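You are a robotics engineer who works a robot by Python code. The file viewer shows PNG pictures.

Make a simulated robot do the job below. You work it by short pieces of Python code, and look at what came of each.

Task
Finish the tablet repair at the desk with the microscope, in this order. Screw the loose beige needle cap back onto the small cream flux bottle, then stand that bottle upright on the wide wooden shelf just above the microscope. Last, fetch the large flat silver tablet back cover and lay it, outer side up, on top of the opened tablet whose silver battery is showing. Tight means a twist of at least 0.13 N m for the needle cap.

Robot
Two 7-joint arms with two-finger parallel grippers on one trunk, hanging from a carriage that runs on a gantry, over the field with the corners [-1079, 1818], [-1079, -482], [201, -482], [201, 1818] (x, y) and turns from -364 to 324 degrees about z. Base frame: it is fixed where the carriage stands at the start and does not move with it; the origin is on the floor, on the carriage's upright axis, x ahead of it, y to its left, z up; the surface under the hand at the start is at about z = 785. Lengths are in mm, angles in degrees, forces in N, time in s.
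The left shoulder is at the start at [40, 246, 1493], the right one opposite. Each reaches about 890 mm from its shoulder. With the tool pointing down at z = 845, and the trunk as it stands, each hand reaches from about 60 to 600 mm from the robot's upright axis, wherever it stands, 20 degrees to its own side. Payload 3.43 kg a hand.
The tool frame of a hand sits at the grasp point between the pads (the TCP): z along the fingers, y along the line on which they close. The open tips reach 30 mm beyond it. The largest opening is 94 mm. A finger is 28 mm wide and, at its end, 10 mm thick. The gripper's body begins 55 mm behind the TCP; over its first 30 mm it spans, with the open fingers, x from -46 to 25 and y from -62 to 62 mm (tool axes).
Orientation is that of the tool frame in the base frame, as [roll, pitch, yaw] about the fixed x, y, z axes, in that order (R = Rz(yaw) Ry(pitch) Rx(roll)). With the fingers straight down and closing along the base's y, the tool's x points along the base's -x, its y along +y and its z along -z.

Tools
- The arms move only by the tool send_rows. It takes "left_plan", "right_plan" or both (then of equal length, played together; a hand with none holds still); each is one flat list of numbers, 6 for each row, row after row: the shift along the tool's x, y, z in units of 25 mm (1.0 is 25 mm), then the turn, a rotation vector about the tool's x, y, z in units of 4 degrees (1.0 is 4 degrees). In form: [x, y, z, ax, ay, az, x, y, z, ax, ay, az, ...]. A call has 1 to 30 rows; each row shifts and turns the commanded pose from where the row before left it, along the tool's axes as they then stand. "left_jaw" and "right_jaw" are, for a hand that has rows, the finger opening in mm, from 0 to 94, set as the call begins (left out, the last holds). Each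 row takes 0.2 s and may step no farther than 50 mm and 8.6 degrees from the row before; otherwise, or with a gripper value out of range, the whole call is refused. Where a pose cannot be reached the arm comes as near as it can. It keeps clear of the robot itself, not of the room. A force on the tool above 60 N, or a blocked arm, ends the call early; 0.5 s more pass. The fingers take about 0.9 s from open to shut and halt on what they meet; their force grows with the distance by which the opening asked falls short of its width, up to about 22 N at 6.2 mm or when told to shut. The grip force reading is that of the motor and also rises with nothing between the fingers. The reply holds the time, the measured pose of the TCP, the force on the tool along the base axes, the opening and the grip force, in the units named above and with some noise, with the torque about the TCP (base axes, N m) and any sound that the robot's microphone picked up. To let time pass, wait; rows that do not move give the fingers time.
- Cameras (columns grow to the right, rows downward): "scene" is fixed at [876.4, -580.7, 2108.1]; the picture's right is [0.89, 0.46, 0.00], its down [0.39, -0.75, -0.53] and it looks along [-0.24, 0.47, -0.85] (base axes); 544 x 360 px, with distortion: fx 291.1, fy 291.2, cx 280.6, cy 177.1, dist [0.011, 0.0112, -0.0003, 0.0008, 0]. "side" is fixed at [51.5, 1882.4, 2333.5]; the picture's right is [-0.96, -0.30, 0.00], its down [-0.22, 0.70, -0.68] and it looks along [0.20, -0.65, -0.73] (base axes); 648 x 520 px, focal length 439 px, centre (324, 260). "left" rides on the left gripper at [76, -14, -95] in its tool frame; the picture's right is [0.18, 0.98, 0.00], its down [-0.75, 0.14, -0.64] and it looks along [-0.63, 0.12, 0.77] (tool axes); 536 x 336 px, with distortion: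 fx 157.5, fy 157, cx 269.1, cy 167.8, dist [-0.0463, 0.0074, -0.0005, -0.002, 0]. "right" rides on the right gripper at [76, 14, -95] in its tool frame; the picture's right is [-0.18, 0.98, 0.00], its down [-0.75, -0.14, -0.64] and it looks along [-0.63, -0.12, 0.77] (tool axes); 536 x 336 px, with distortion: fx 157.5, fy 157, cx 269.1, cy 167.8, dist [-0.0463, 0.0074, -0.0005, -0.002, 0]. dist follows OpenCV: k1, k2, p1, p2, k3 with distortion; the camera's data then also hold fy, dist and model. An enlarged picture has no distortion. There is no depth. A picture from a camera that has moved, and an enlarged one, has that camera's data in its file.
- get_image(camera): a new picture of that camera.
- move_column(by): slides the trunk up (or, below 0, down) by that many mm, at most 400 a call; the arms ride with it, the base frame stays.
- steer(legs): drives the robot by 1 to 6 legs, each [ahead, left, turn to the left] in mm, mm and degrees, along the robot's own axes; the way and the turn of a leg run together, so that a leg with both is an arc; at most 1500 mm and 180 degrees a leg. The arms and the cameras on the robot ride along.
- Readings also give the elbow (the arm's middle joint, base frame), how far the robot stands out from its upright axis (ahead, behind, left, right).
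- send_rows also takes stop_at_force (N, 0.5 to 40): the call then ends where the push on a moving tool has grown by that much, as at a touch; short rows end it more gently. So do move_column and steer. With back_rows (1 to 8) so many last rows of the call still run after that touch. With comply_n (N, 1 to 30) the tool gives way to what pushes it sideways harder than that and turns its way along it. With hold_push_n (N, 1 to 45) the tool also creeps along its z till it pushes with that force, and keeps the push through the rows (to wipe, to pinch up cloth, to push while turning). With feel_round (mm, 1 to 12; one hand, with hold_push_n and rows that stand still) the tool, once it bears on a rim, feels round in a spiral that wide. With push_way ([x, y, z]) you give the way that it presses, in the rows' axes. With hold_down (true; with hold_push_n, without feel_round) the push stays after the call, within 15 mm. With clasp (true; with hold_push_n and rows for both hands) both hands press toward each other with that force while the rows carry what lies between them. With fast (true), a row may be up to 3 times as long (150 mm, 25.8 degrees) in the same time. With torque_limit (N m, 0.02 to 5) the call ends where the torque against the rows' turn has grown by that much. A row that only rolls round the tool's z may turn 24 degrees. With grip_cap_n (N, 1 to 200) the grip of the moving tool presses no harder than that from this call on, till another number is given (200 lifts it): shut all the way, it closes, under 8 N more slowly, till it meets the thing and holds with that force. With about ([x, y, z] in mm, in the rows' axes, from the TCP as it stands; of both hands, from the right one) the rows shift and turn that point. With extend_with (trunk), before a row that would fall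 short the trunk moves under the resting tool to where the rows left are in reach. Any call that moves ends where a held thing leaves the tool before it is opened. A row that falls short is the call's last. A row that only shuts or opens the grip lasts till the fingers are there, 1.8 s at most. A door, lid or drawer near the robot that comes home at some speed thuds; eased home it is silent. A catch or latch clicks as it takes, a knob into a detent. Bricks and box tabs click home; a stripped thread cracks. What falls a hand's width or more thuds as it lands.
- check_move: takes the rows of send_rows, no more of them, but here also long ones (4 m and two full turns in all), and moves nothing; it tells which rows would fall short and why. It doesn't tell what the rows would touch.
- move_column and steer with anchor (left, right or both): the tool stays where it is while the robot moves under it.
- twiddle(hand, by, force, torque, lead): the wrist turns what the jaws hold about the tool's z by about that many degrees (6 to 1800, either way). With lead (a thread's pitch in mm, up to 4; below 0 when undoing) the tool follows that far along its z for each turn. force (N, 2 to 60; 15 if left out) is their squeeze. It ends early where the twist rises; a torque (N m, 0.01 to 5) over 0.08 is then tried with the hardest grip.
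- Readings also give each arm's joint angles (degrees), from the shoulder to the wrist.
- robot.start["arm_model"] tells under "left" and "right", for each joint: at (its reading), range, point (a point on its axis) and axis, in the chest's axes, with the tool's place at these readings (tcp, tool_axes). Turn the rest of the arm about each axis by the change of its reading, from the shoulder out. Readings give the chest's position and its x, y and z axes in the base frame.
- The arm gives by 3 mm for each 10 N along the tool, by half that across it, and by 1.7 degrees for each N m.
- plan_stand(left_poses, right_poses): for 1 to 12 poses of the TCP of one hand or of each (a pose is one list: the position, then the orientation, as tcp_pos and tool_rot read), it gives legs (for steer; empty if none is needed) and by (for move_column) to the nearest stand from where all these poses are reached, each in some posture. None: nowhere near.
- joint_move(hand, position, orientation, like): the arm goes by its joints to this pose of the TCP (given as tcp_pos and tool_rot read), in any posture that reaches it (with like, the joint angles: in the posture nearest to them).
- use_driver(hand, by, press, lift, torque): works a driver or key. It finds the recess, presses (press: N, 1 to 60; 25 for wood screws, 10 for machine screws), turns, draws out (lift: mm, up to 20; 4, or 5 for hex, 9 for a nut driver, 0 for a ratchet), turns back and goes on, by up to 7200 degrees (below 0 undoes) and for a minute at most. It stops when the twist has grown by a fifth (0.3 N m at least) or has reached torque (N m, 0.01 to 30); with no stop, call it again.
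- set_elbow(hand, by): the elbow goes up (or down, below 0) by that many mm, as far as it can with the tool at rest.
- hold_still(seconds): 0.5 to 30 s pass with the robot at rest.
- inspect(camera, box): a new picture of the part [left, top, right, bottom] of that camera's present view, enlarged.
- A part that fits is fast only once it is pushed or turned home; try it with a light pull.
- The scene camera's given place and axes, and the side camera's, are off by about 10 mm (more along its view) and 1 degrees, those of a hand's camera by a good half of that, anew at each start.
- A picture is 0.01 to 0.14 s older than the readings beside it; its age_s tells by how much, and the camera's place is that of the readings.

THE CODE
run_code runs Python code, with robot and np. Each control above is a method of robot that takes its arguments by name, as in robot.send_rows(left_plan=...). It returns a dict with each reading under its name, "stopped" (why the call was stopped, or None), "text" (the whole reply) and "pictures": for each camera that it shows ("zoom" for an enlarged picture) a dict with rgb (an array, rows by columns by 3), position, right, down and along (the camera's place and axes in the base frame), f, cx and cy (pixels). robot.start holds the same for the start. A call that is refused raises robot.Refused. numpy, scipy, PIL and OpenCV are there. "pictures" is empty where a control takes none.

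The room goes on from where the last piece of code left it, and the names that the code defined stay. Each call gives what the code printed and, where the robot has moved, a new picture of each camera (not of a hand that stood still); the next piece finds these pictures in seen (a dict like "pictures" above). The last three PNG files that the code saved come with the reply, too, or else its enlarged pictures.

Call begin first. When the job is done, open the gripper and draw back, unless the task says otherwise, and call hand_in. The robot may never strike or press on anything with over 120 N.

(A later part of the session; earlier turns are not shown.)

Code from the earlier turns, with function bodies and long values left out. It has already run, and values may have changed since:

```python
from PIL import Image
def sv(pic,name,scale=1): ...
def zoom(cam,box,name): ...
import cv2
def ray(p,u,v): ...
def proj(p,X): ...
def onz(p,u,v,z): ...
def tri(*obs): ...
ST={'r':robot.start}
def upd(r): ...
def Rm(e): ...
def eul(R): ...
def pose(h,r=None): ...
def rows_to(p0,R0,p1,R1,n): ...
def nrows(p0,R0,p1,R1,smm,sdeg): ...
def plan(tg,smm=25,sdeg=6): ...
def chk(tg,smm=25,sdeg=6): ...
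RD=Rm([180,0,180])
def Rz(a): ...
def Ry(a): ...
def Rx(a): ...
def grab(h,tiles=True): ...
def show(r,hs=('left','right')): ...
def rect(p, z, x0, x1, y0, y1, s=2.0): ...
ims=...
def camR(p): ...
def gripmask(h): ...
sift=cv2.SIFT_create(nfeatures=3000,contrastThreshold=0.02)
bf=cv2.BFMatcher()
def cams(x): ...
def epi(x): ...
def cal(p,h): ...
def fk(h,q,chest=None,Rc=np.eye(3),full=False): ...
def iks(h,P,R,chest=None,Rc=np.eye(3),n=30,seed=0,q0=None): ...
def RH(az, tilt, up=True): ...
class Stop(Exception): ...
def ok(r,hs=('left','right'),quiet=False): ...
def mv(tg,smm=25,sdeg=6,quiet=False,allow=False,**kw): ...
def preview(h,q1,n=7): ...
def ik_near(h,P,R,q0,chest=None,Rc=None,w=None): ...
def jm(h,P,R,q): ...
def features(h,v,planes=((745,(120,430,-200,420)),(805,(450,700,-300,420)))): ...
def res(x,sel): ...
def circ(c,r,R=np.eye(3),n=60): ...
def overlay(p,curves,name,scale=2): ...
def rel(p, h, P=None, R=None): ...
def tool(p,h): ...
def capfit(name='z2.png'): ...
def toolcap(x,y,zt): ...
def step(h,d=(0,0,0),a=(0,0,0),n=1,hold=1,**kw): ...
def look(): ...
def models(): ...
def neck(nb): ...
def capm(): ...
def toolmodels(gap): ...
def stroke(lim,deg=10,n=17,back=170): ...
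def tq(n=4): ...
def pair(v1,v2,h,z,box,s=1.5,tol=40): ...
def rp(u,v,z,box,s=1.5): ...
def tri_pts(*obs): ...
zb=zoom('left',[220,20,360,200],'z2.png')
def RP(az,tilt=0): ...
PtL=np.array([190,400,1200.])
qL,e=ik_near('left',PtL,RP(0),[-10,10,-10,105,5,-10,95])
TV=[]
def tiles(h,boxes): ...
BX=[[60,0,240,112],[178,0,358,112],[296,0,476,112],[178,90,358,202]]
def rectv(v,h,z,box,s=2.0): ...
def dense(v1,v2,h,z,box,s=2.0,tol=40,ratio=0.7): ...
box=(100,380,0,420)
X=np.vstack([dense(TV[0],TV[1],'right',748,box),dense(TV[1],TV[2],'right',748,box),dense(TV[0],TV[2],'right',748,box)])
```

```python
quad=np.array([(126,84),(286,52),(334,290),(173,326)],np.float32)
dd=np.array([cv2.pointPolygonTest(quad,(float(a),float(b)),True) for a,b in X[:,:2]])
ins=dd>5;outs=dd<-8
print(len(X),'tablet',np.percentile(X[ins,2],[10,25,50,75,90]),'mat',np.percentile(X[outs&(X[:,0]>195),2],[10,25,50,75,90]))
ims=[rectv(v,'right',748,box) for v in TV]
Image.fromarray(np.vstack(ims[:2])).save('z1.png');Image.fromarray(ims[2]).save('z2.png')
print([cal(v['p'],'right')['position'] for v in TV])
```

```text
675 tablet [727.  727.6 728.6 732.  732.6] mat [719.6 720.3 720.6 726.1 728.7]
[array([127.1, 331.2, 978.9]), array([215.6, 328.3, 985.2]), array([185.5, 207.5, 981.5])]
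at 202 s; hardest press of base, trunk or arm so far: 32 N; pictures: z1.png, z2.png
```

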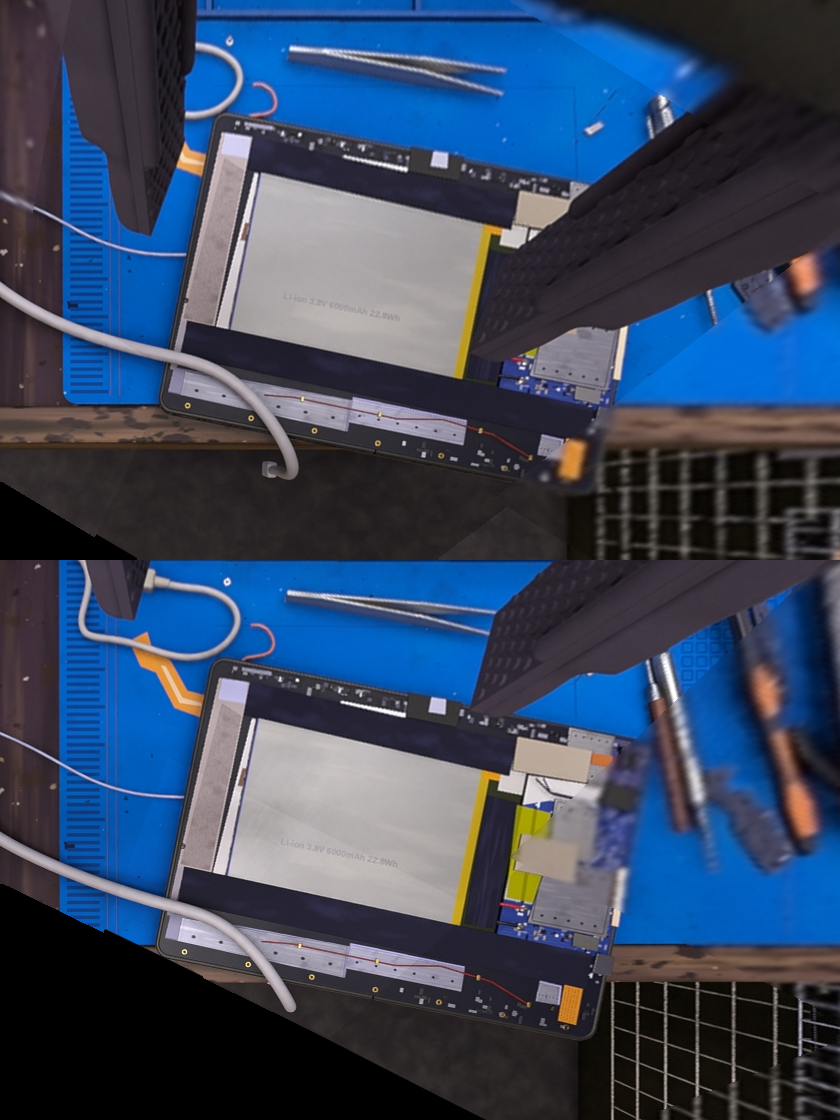

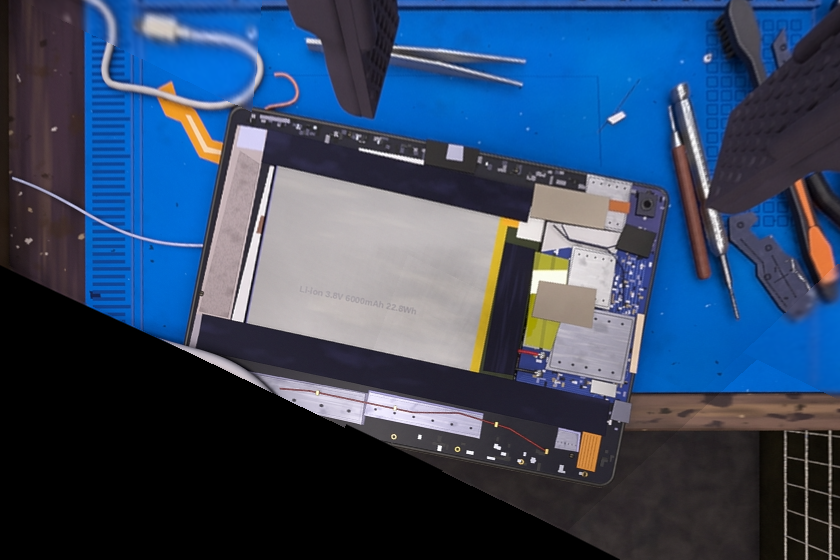

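```python
box2=(110,270,220,420)
ims=[rectv(v,'right',732,box2,4.0) for v in TV[:2]]
Image.fromarray(np.hstack(ims)).save('z1.png')
box=(90,370,20,400)
Image.fromarray(np.vstack([rectv(TV[1],'right',730,box,2.5),rectv(TV[2],'right',730,box,2.5)])).save('z2.png')
tg={'right':([120,200,790],Rz(-30)@RD)};c=chk(tg)
```

```text
every row is in reach
at 202 s; hardest press of base, trunk or arm so far: 32 N; pictures: scene, side, z1.png, z2.png
```

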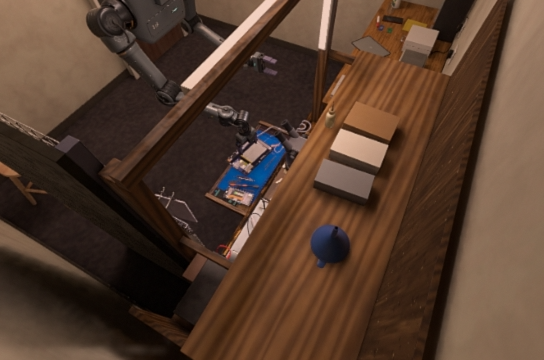

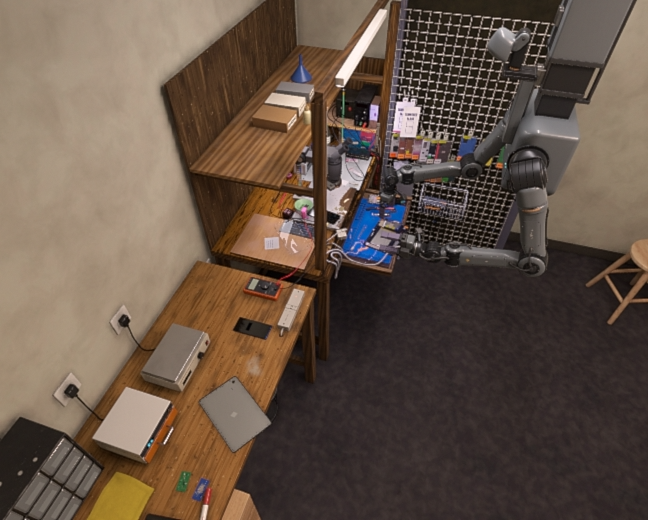

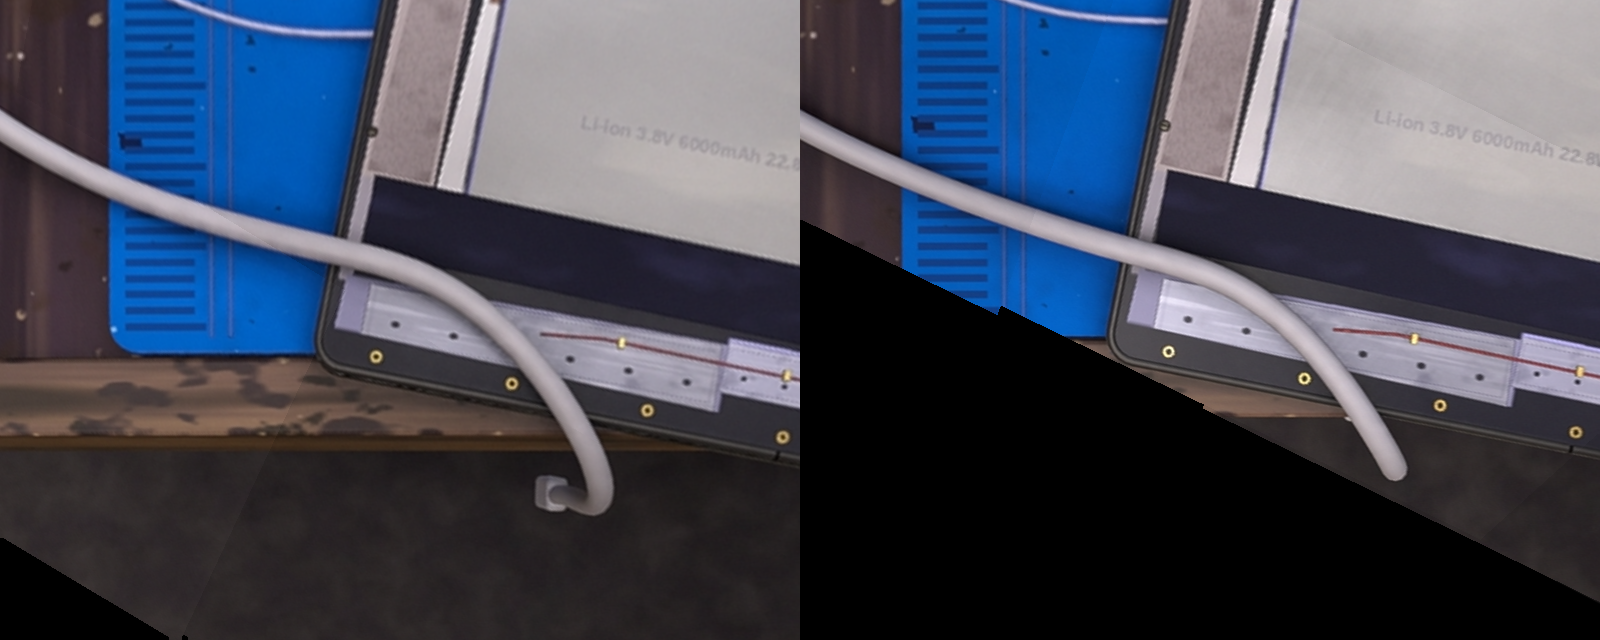

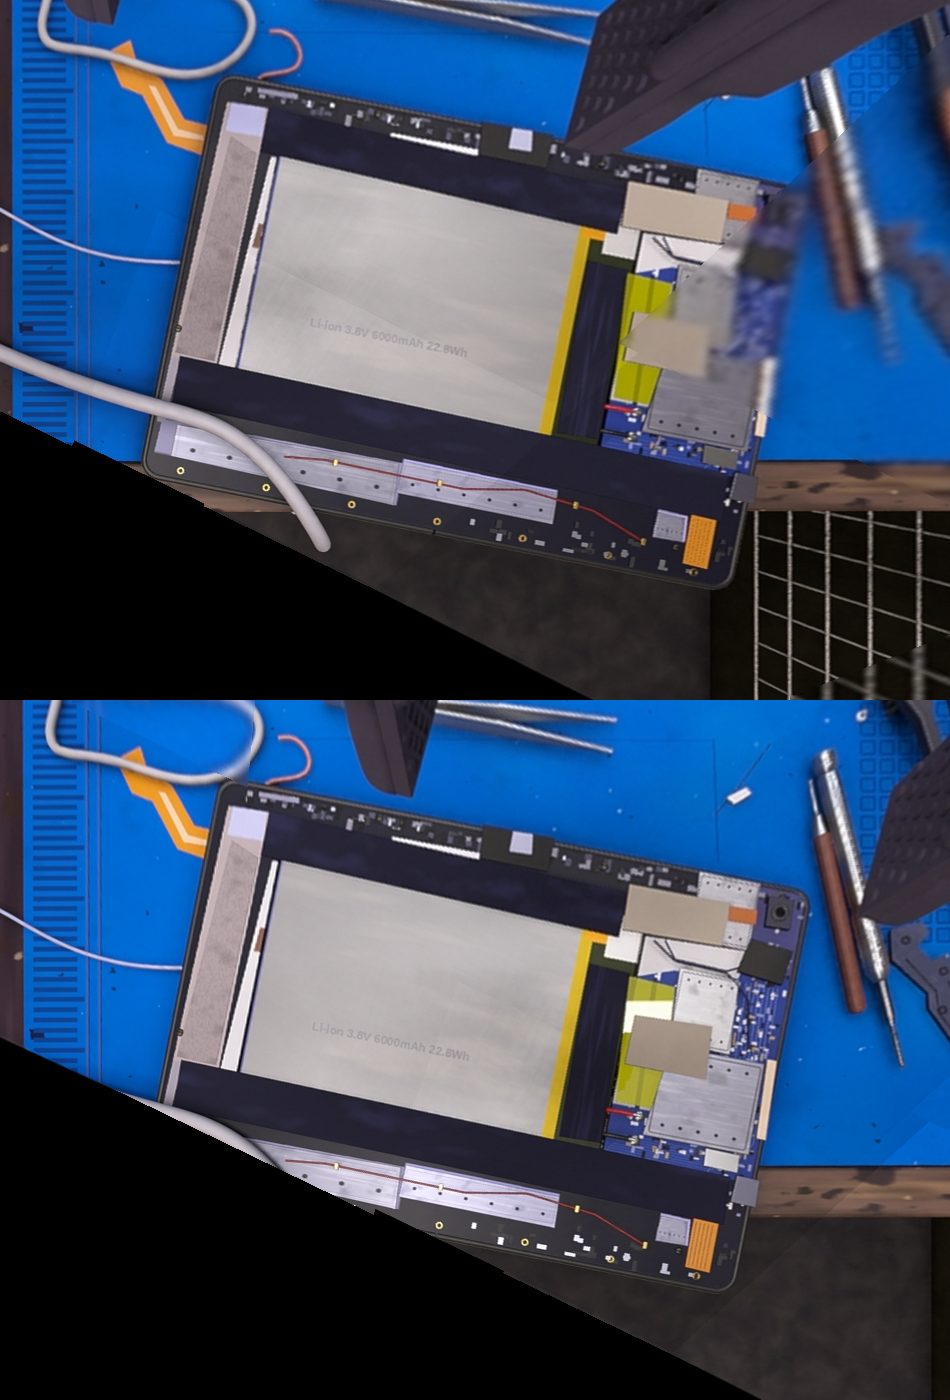

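```python
TAB=np.array([[339.6,312.4],[294,75.2],[132.8,106.8],[180.4,344.4]])
tg={'right':([150,150,960],Rz(-20)@RD)};c=chk(tg);assert 'every row' in c['text']
r=mv(tg,smm=20,quiet=True)
r=ok(robot.steer(legs=[[0,850,0]]))
```

```text
every row is in reach
t 208.4 stopped None chest [-279.4, 1155.6, 1456.0]
  left [177.9, 1432.7, 1050.6] [-89.9, -0.1, -89.5] F [0.1, 0.7, 1.1] M [-0.01, -0.03, -0.04] w 63.7 ff 0.0 q [-25.8, 9.4, -4.4, 106.7, 7.7, 9.0, 97.9] el [-362.1, 1453.1, 1139.8]
  right [143.6, 996.7, 959.5] [179.8, -0.1, 160.3] F [-0.4, 0.7, -0.5] M [0.03, -0.04, 0.0] w 93.9 ff 0.0 q [-0.8, -1.2, -9.6, 100.7, -6.2, -100.2, 36.2] el [-208.8, 923.1, 1116.3]
  # hardest press of base, trunk or arm so far: 32 N
  # stops so far: 3
at 208 s; hardest press of base, trunk or arm so far: 32 N; pictures: scene, right, left, side
```

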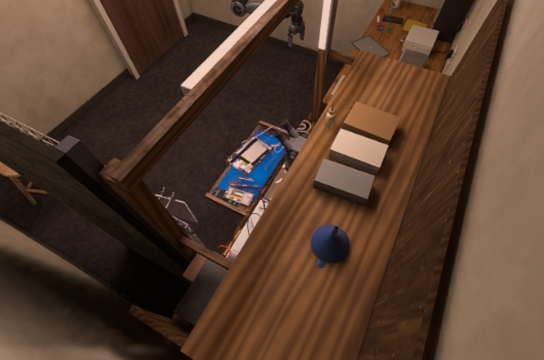

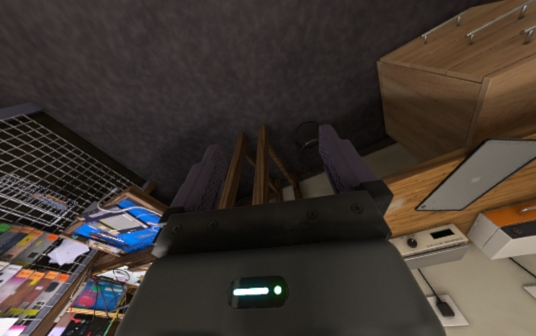

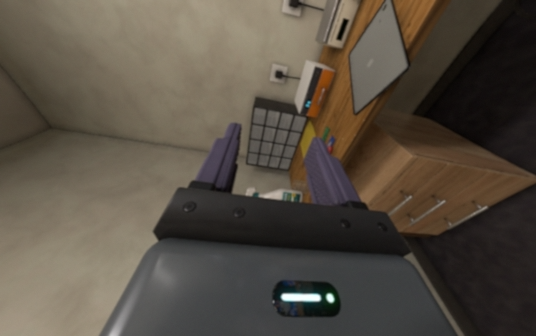

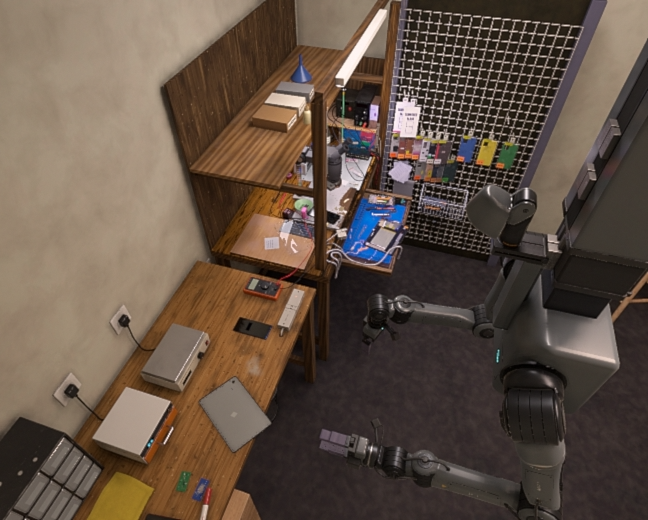

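```python
VC0=[tiles('left',[[330,0,450,120],[360,90,536,240]]),tiles('right',[[400,110,536,220],[370,0,536,150]])]
r=ok(robot.steer(legs=[[220,110,0]]))
CV=[]
for Pp,Rr in [([450,1210,940],Rz(-20)@RD),([540,1270,940],Rz(-15)@RD)]:
    tg={'right':(Pp,Rr)};c=chk(tg);assert 'every row' in c['text']
    r=mv(tg,smm=20)
    CV.append(tiles('right',BX))
for i in range(2): sv(CV[i]['p'],f'z{i+1}.png',2)
```

```text
t 211.5 stopped None chest [-59.7, 1268.2, 1456.2]
  left [398.2, 1542.2, 1050.8] [-89.9, -0.1, -89.8] F [-0.4, -0.8, 0.5] M [0.01, -0.01, 0.01] w 63.7 ff 0.0 q [-25.8, 9.4, -4.4, 106.7, 7.7, 9.0, 97.9] el [-140.4, 1568.1, 1140.2]
  right [362.4, 1107.7, 960.0] [179.9, -0.1, 160.0] F [0.5, -1.3, -0.9] M [0.01, 0.01, 0.01] w 93.9 ff 0.1 q [-0.8, -1.2, -9.5, 100.7, -6.2, -100.2, 36.1] el [9.2, 1034.6, 1117.3]
  # hardest press of base, trunk or arm so far: 32 N
  # stops so far: 3
every row is in reach
t 213.3 stopped None chest [-59.5, 1268.3, 1456.2]
  right [450.8, 1209.6, 938.0] [-180.0, -0.2, 160.0] F [0.0, 0.0, -0.1] M [0.02, -0.02, 0.02] w 93.9 ff 0.0 q [18.0, -6.9, -19.4, 73.0, -2.3, -92.3, 43.4] el [114.2, 1078.7, 1145.2]
  # right joints allow a turn about the tool's z of: [110.0, -360.0]
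  # hardest press of base, trunk or arm so far: 32 N
  # stops so far: 3
every row is in reach
t 215.4 stopped None chest [-59.7, 1268.3, 1456.1]
  right [537.1, 1269.5, 941.1] [-179.7, -0.1, 165.1] F [-0.2, -0.9, 0.2] M [-0.01, 0.02, -0.01] w 93.9 ff 0.1 q [42.6, -15.9, -17.4, 33.2, -2.2, -78.2, 41.0] el [224.3, 1125.6, 1237.6]
  # right joints allow a turn about the tool's z of: [50.0, -250.0]
  # hardest press of base, trunk or arm so far: 32 N
  # stops so far: 3
at 216 s; hardest press of base, trunk or arm so far: 32 N; pictures: scene, right, left, side, z1.png, z2.png
```

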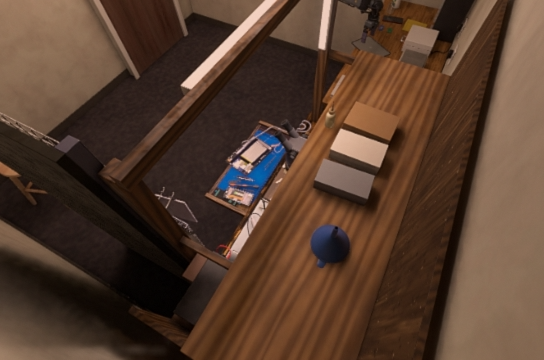

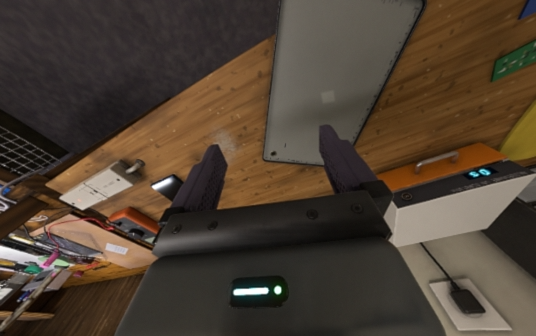

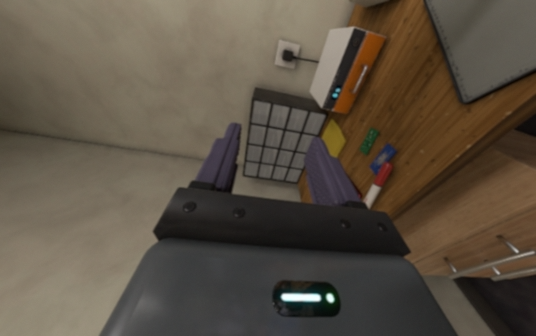

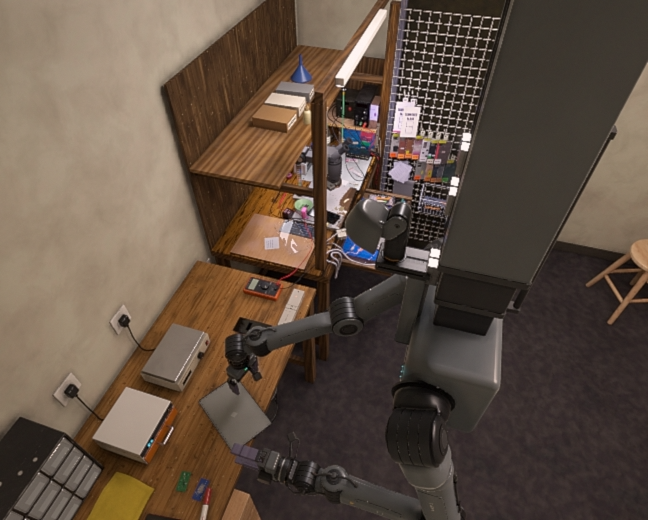

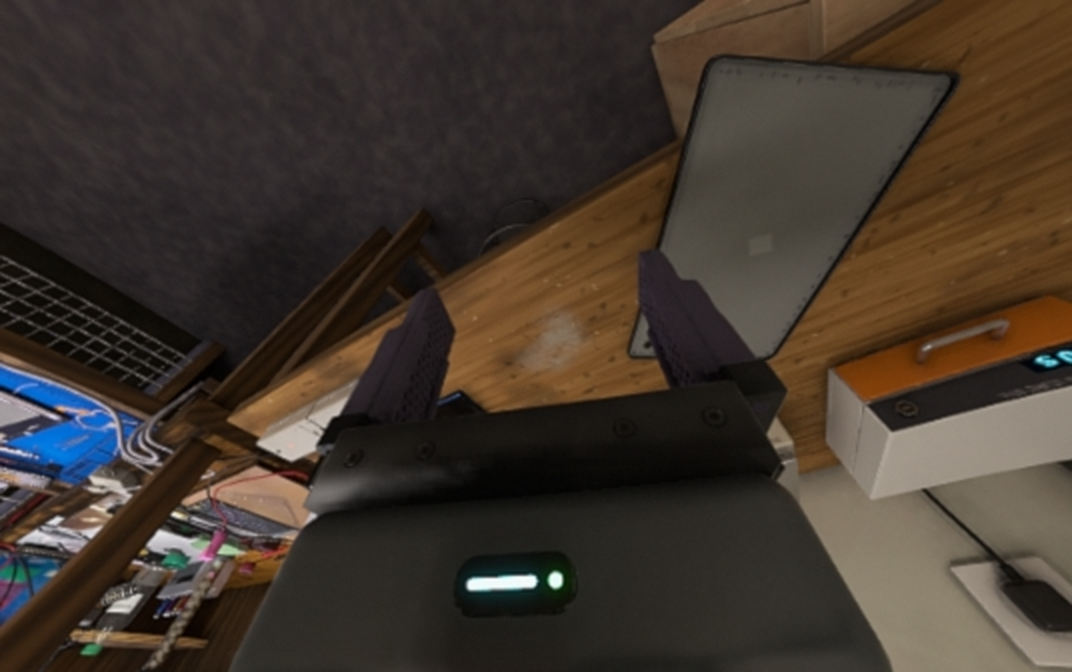

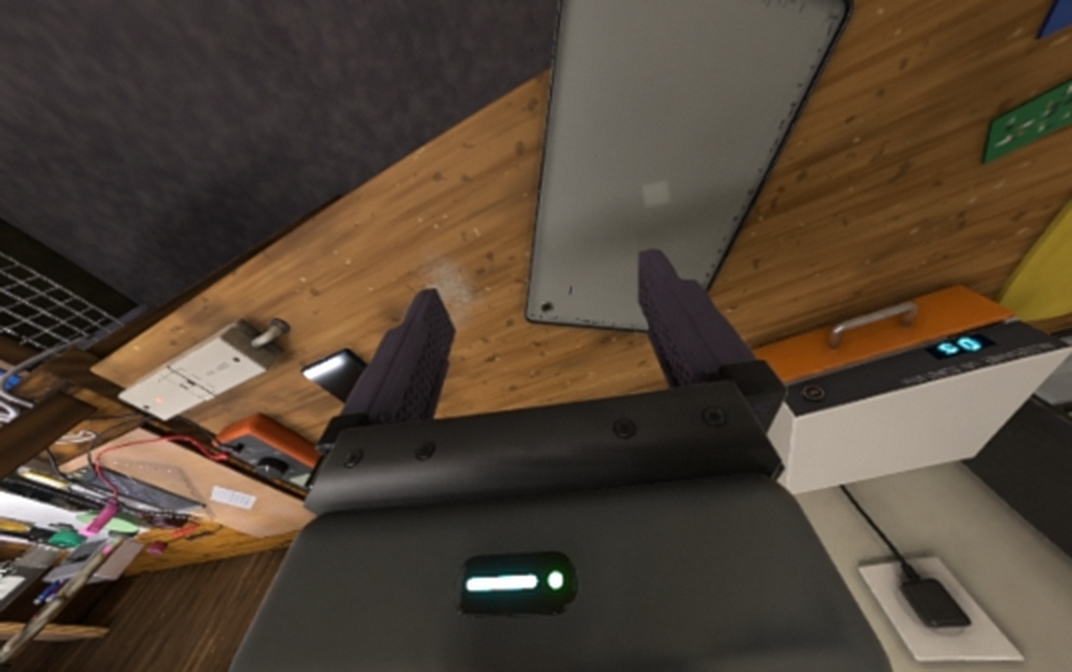

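```python
tg={'right':([440,1290,880],Rz(-15)@RD)};c=chk(tg);assert 'every row' in c['text']
r=mv(tg,smm=15)
CV.append(tiles('right',BX))
box=(380,780,1100,1550)
X=np.vstack([dense(CV[0],CV[1],'right',790,box),dense(CV[1],CV[2],'right',790,box),dense(CV[0],CV[2],'right',790,box)])
print(len(X),np.percentile(X[:,2],[10,25,50,75,90]))
zt0=np.median(X[:,2])
Image.fromarray(np.hstack([rectv(v,'right',zt0+4,box,1.5) for v in CV])).save('z1.png')
sv(CV[2]['z'][1],'z2.png',2)
```

```text
every row is in reach
t 217.9 stopped None chest [-59.2, 1268.2, 1455.0]
  right [443.0, 1290.2, 881.3] [-179.8, 0.0, 165.1] F [-0.3, -0.3, 0.2] M [-0.04, -0.02, 0.0] w 93.9 ff 0.0 q [24.4, -12.4, -27.2, 52.2, -4.3, -79.5, 49.4] el [143.0, 1111.0, 1169.8]
  # right joints allow a turn about the tool's z of: [0.0, -350.0]
  # hardest press of base, trunk or arm so far: 32 N
  # stops so far: 3
167 [794.9 796.9 799.5 801.3 802.2]
at 218 s; hardest press of base, trunk or arm so far: 32 N; pictures: scene, right, side, z2.png
```

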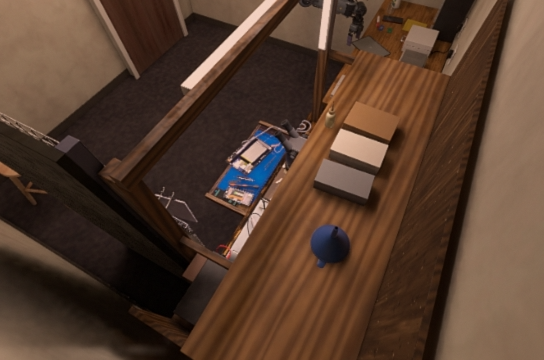

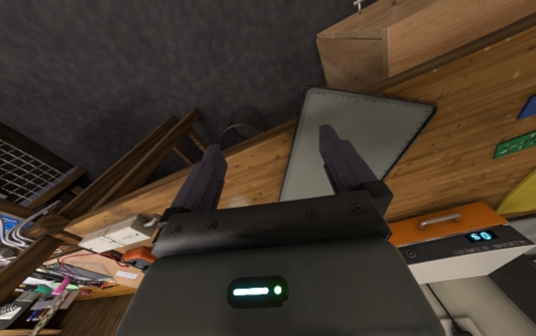

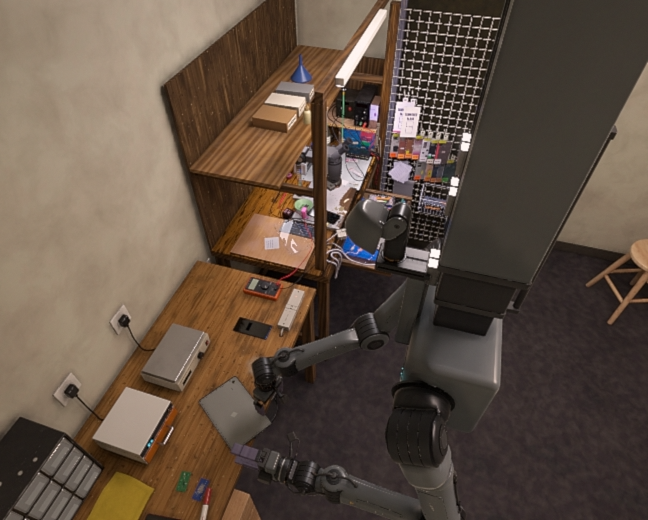

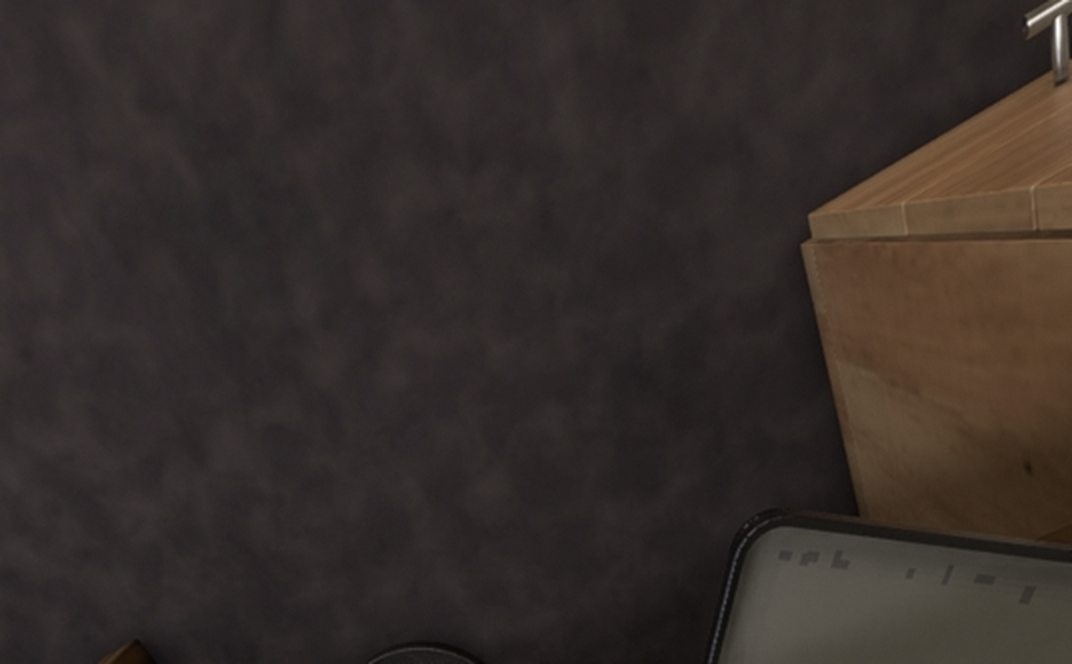

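```python
box=(380,780,1130,1530)
im=np.hstack([rectv(v,'right',804,box,1.5) for v in CV[:2]])
Image.fromarray(np.clip(im*1.6,0,255).astype(np.uint8)).save('z1.png')
za=zoom('right',[280,70,400,150],'z2.png');Image.fromarray(np.clip(cv2.resize(za['rgb'],None,fx=2,fy=2,interpolation=cv2.INTER_CUBIC)*1.8,0,255).astype(np.uint8)).save('z2.png')
CV[2]['z'].append(za)
Image.fromarray(np.clip(rectv(CV[2],'right',804,(380,580,1250,1520),3)*1.6,0,255).astype(np.uint8)).save('z3.png')
```

```text
at 218 s; hardest press of base, trunk or arm so far: 32 N; pictures: z1.png, z2.png, z3.png
```

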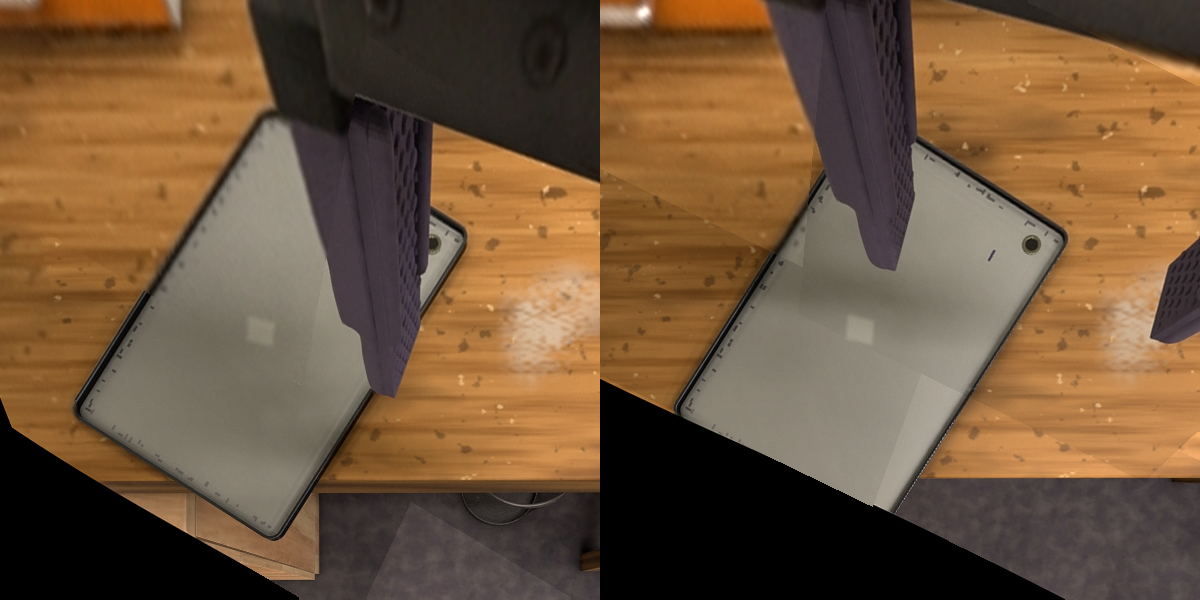

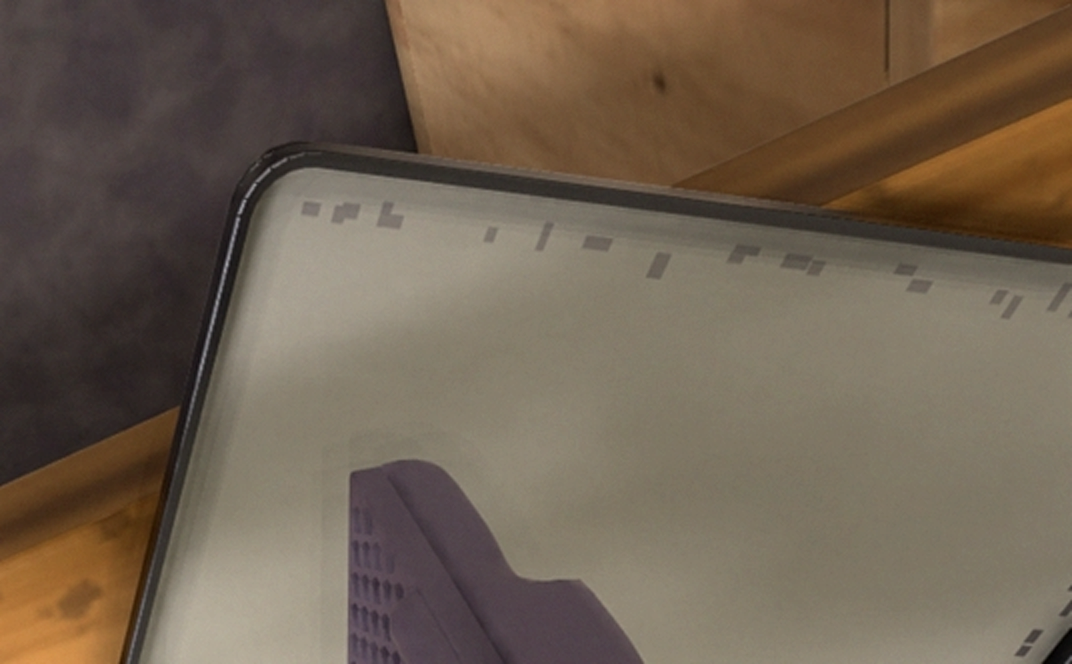

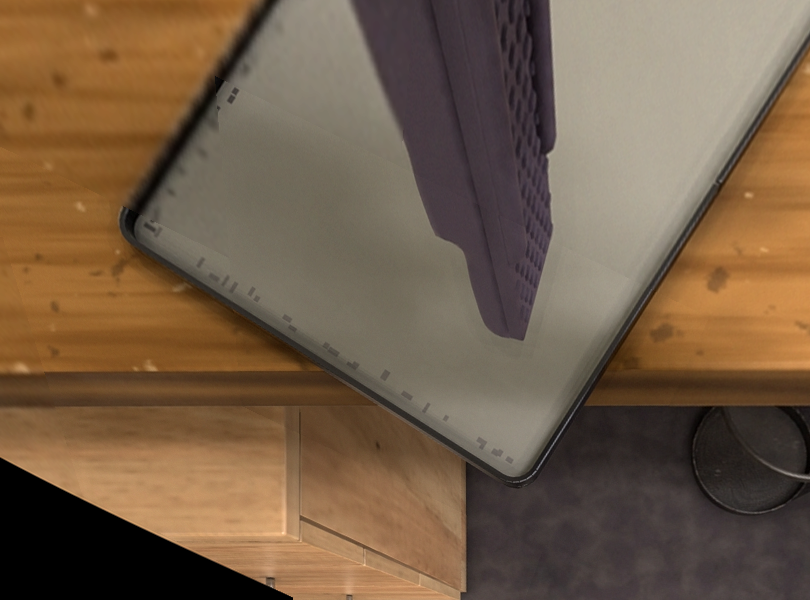

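```python
def bright(p,name,g=1.8,s=2): Image.fromarray(np.clip(cv2.resize(np.asarray(p['rgb']).astype(np.uint8),None,fx=s,fy=s,interpolation=cv2.INTER_CUBIC)*g,0,255).astype(np.uint8)).save(name)
r=ok(robot.steer(legs=[[100,0,0]],anchor='both'),quiet=True)
tg={'right':([640,1235,870],Rz(-15)@RD)};c=chk(tg);assert 'every row' in c['text']
r=mv(tg,smm=15)
za=zoom('right',[215,70,335,160],'z1.png');bright(za,'z1.png')
zb=zoom('right',[300,0,450,110],'z2.png');bright(zb,'z2.png')
CV.append(tiles('right',BX));bright(CV[-1]['p'],'z3.png')
```

```text
right hand would fall short: row 4, 5, 6, 7, 8, 9 (row 4: the arm is stretched; short by 6.0 mm and 0.0 degrees; the last pose is in reach with the trunk moved by -250.0 mm; with extend_with the robot looks for a place from which the rows are in reach)
Traceback (most recent call last):
  File "code60", line 3, in <module>
    tg={'right':([640,1235,870],Rz(-15)@RD)};c=chk(tg);assert 'every row' in c['text']
                                                              ^^^^^^^^^^^^^^^^^^^^^^^^
AssertionError
at 219 s; hardest press of base, trunk or arm so far: 32 N; pictures: scene, side
```

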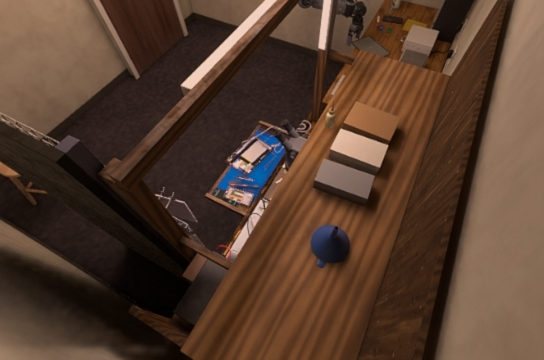

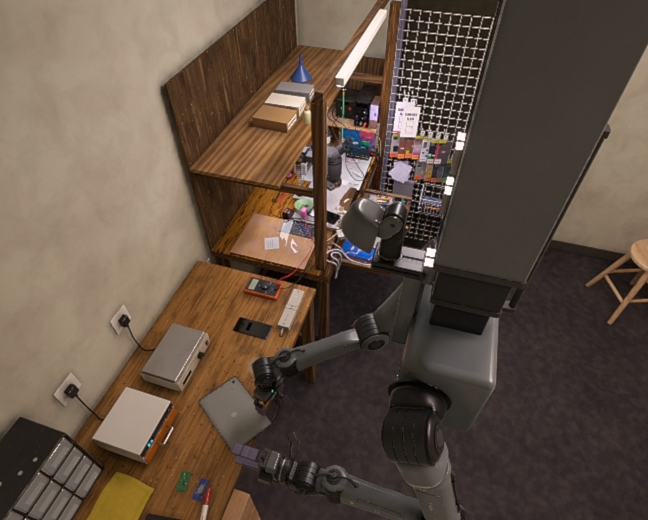

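```python
show(ST['r'])
r=mv({'right':([480,1200,1000],Rz(-15)@RD)},smm=20,quiet=True)
r=ok(robot.move_column(by=-90))
r=ok(robot.steer(legs=[[70,0,0]]))
tg={'right':([630,1235,872],Rz(-15)@RD)};c=chk(tg);assert 'every row' in c['text']
r=mv(tg,smm=15)
za=zoom('right',[215,70,335,160],'z1.png');bright(za,'z1.png')
zb=zoom('right',[300,0,450,110],'z2.png');bright(zb,'z2.png')
CV.append(tiles('right',BX));bright(CV[-1]['p'],'z3.png')
```

```text
t 219.4 stopped None chest [-52.0, 1269.2, 1454.0]
  left [396.2, 1542.8, 1049.5] [-89.9, -0.1, -89.8] F [0.0, 0.4, 0.5] M [-0.05, 0.0, -0.04] w 63.7 ff 0.0 q [-27.3, 9.4, -4.3, 107.8, 7.8, 9.4, 97.8] el [-143.8, 1566.4, 1141.0]
  right [441.3, 1290.2, 881.3] [-179.8, 0.0, 165.1] F [0.2, -0.6, -0.3] M [0.02, 0.01, -0.05] w 93.9 ff 0.1 q [22.6, -11.8, -27.8, 55.1, -4.1, -80.5, 49.6] el [142.1, 1107.8, 1159.5]
  # hardest press of base, trunk or arm so far: 32 N
  # stops so far: 3
  # cut short: leg 1
t 223.0 stopped None chest [-53.0, 1268.4, 1364.9]
  left [397.6, 1543.4, 960.0] [-89.9, -0.1, -89.8] F [0.2, 0.8, -0.5] M [0.02, -0.01, 0.01] w 63.7 ff 0.0 q [-27.3, 9.4, -4.3, 107.9, 7.9, 9.4, 97.8] el [-140.4, 1564.5, 1054.1]
  right [479.9, 1199.9, 908.2] [-180.0, 0.0, 165.1] F [-1.0, 0.9, -0.1] M [-0.01, -0.01, 0.02] w 93.9 ff 0.3 q [21.5, -8.0, -15.1, 77.5, -9.8, -100.5, 42.1] el [140.6, 1077.8, 1064.8]
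  # hardest press of base, trunk or arm so far: 32 N
  # stops so far: 3
t 224.3 stopped None chest [18.2, 1268.4, 1364.5]
  left [467.8, 1543.8, 960.6] [-89.9, -0.2, -89.8] F [-0.3, -0.6, -0.4] M [0.04, 0.0, 0.01] w 63.7 ff 0.0 q [-27.3, 9.4, -4.3, 107.8, 7.8, 9.4, 97.8] el [-70.3, 1571.0, 1054.6]
  right [550.5, 1199.0, 909.3] [-180.0, 0.1, 165.1] F [0.9, 0.2, 1.2] M [0.01, -0.02, 0.03] w 93.9 ff 0.0 q [21.5, -8.0, -15.1, 77.4, -9.8, -100.4, 42.1] el [212.5, 1079.3, 1064.0]
  # hardest press of base, trunk or arm so far: 32 N
  # stops so far: 3
every row is in reach
t 226.2 stopped None chest [17.9, 1268.3, 1364.5]
  right [628.6, 1234.4, 871.7] [-180.0, -0.1, 165.1] F [-0.6, -0.2, 0.4] M [-0.02, -0.01, 0.03] w 93.9 ff 0.0 q [41.1, -12.4, -15.1, 40.6, -6.4, -83.2, 41.3] el [297.1, 1109.1, 1136.0]
  # right joints allow a turn about the tool's z of: [100.0, -250.0]
  # hardest press of base, trunk or arm so far: 32 N
  # stops so far: 3
at 227 s; hardest press of base, trunk or arm so far: 32 N; pictures: scene, right, left, side, z1.png, z2.png, z3.png
```

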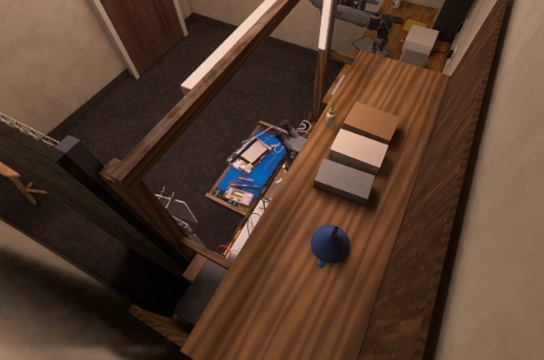

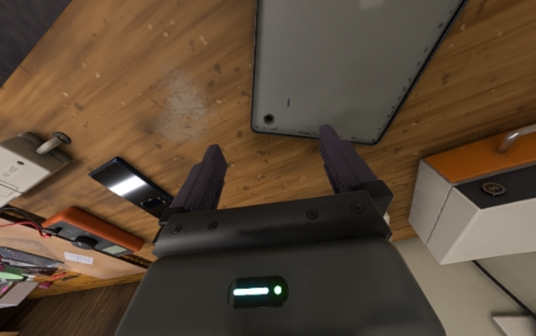

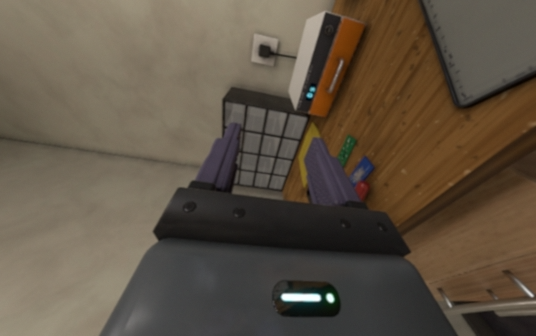

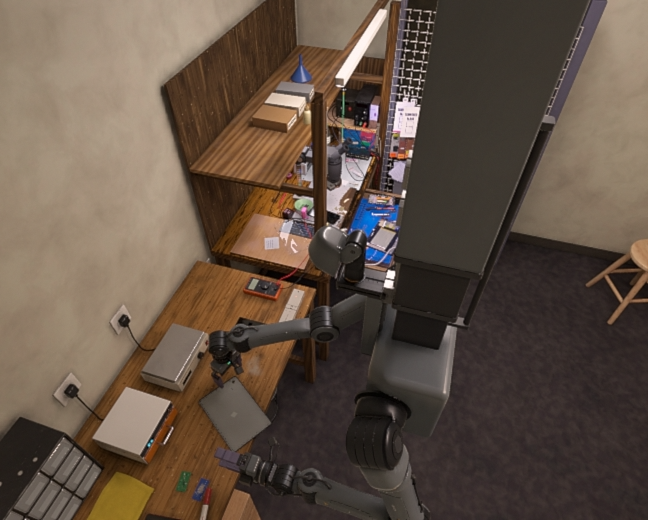

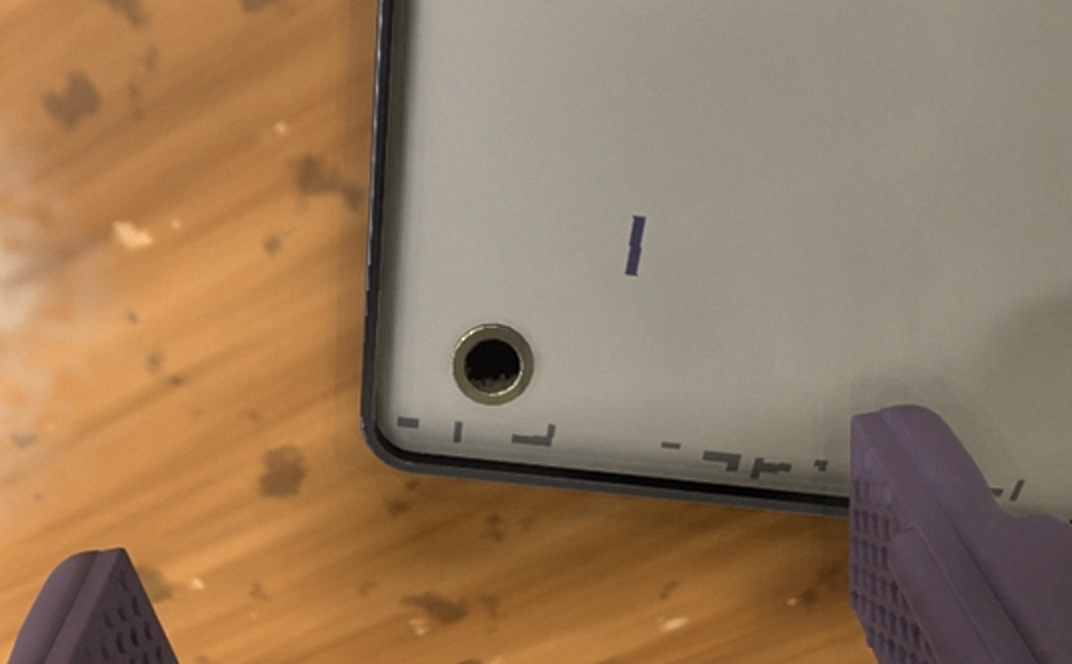

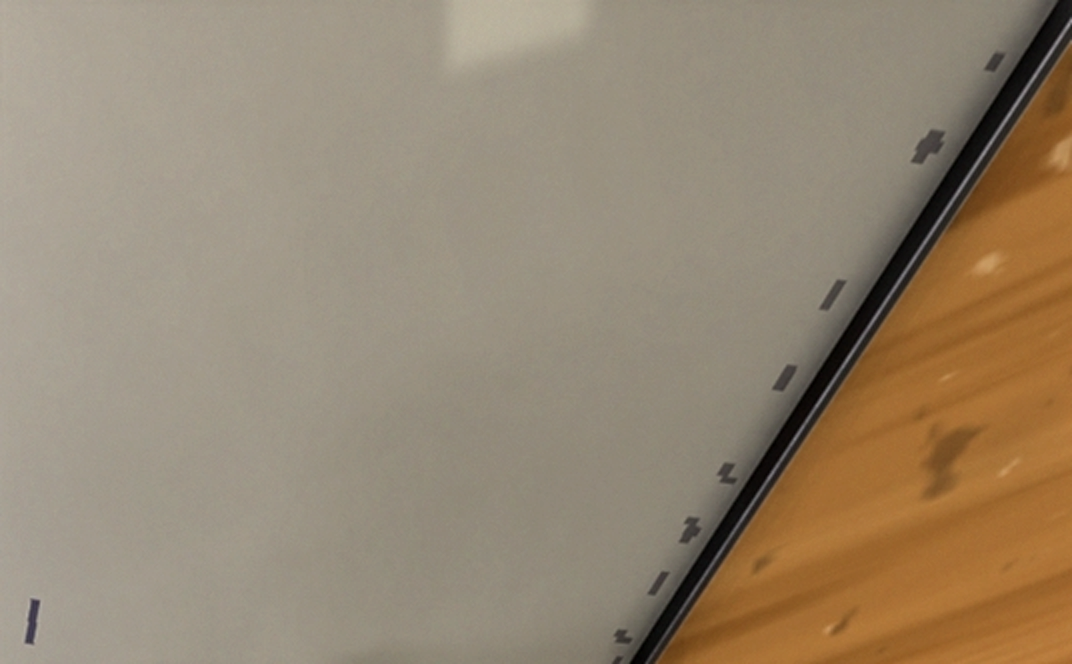

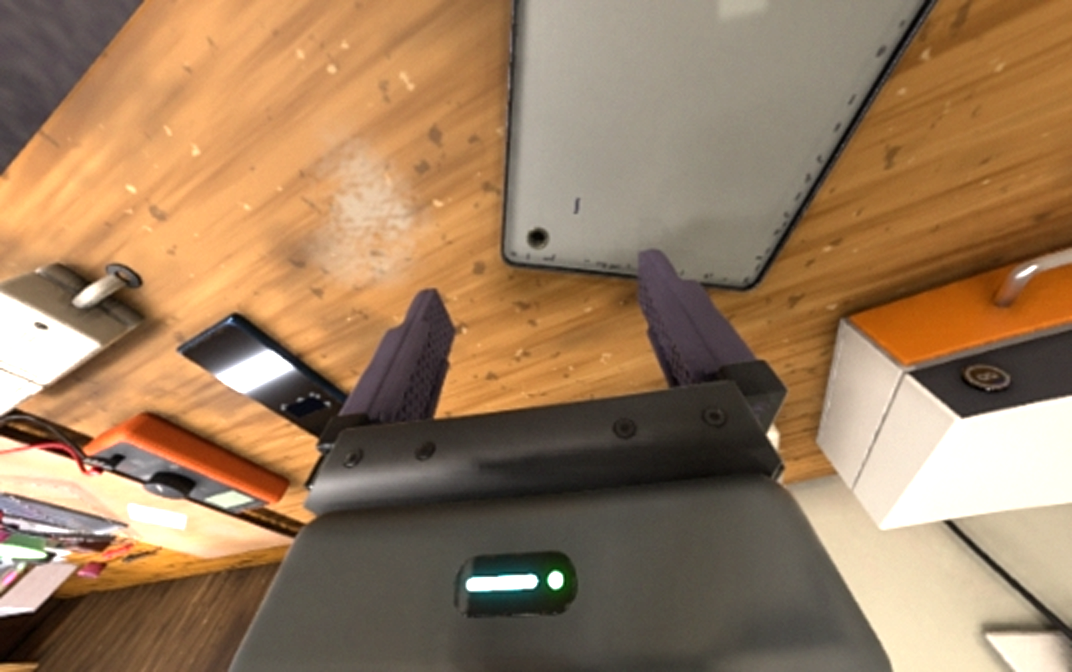

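```python
box=(380,880,950,1700)
r=mv({'right':([520,1160,960],Rz(-15)@RD)},smm=20,quiet=True)
CV.append(tiles('right',BX))
a=rectv(CV[1],'right',800,box,1.2);b=rectv(CV[-1],'right',800,box,1.2);c=rect(zoom('side',[90,270,330,520],'z3.png'),770,*box,1.2)
im=np.clip(np.vstack([a*1.6,b*1.6]),0,255).astype(np.uint8)
for k in range(2):
    for xx in range(400,880,100): cv2.line(im,(0,int((880-xx)*1.2)+k*600),(15,int((880-xx)*1.2)+k*600),(0,255,0));cv2.putText(im,str(xx),(16,int((880-xx)*1.2)+k*600),0,0.4,(0,255,0))
    for yy in range(1000,1700,100): cv2.putText(im,'|'+str(yy),(int((1700-yy)*1.2),590+k*600),0,0.4,(0,255,0))
Image.fromarray(im).save('z1.png')
# cover height: lens and rim corner from two views
print(tri((cal(za,'right'),493/2,364/2),(cal(CV[1]['p'],'right'),546/2,307/2)))
print('cabinet top corner',tri((cal(CV[2]['p'],'right'),387,38),(cal(VC0[1]['p'],'right'),487,80)))
```

```text
(array([ 616.2, 1241.9,  804.6]), array([0.4, 0.4]))
cabinet top corner (array([ 463.8, 1551. ,  577.7]), array([2.1, 2.1]))
at 229 s; hardest press of base, trunk or arm so far: 32 N; pictures: scene, right, side, z3.png, z1.png
```

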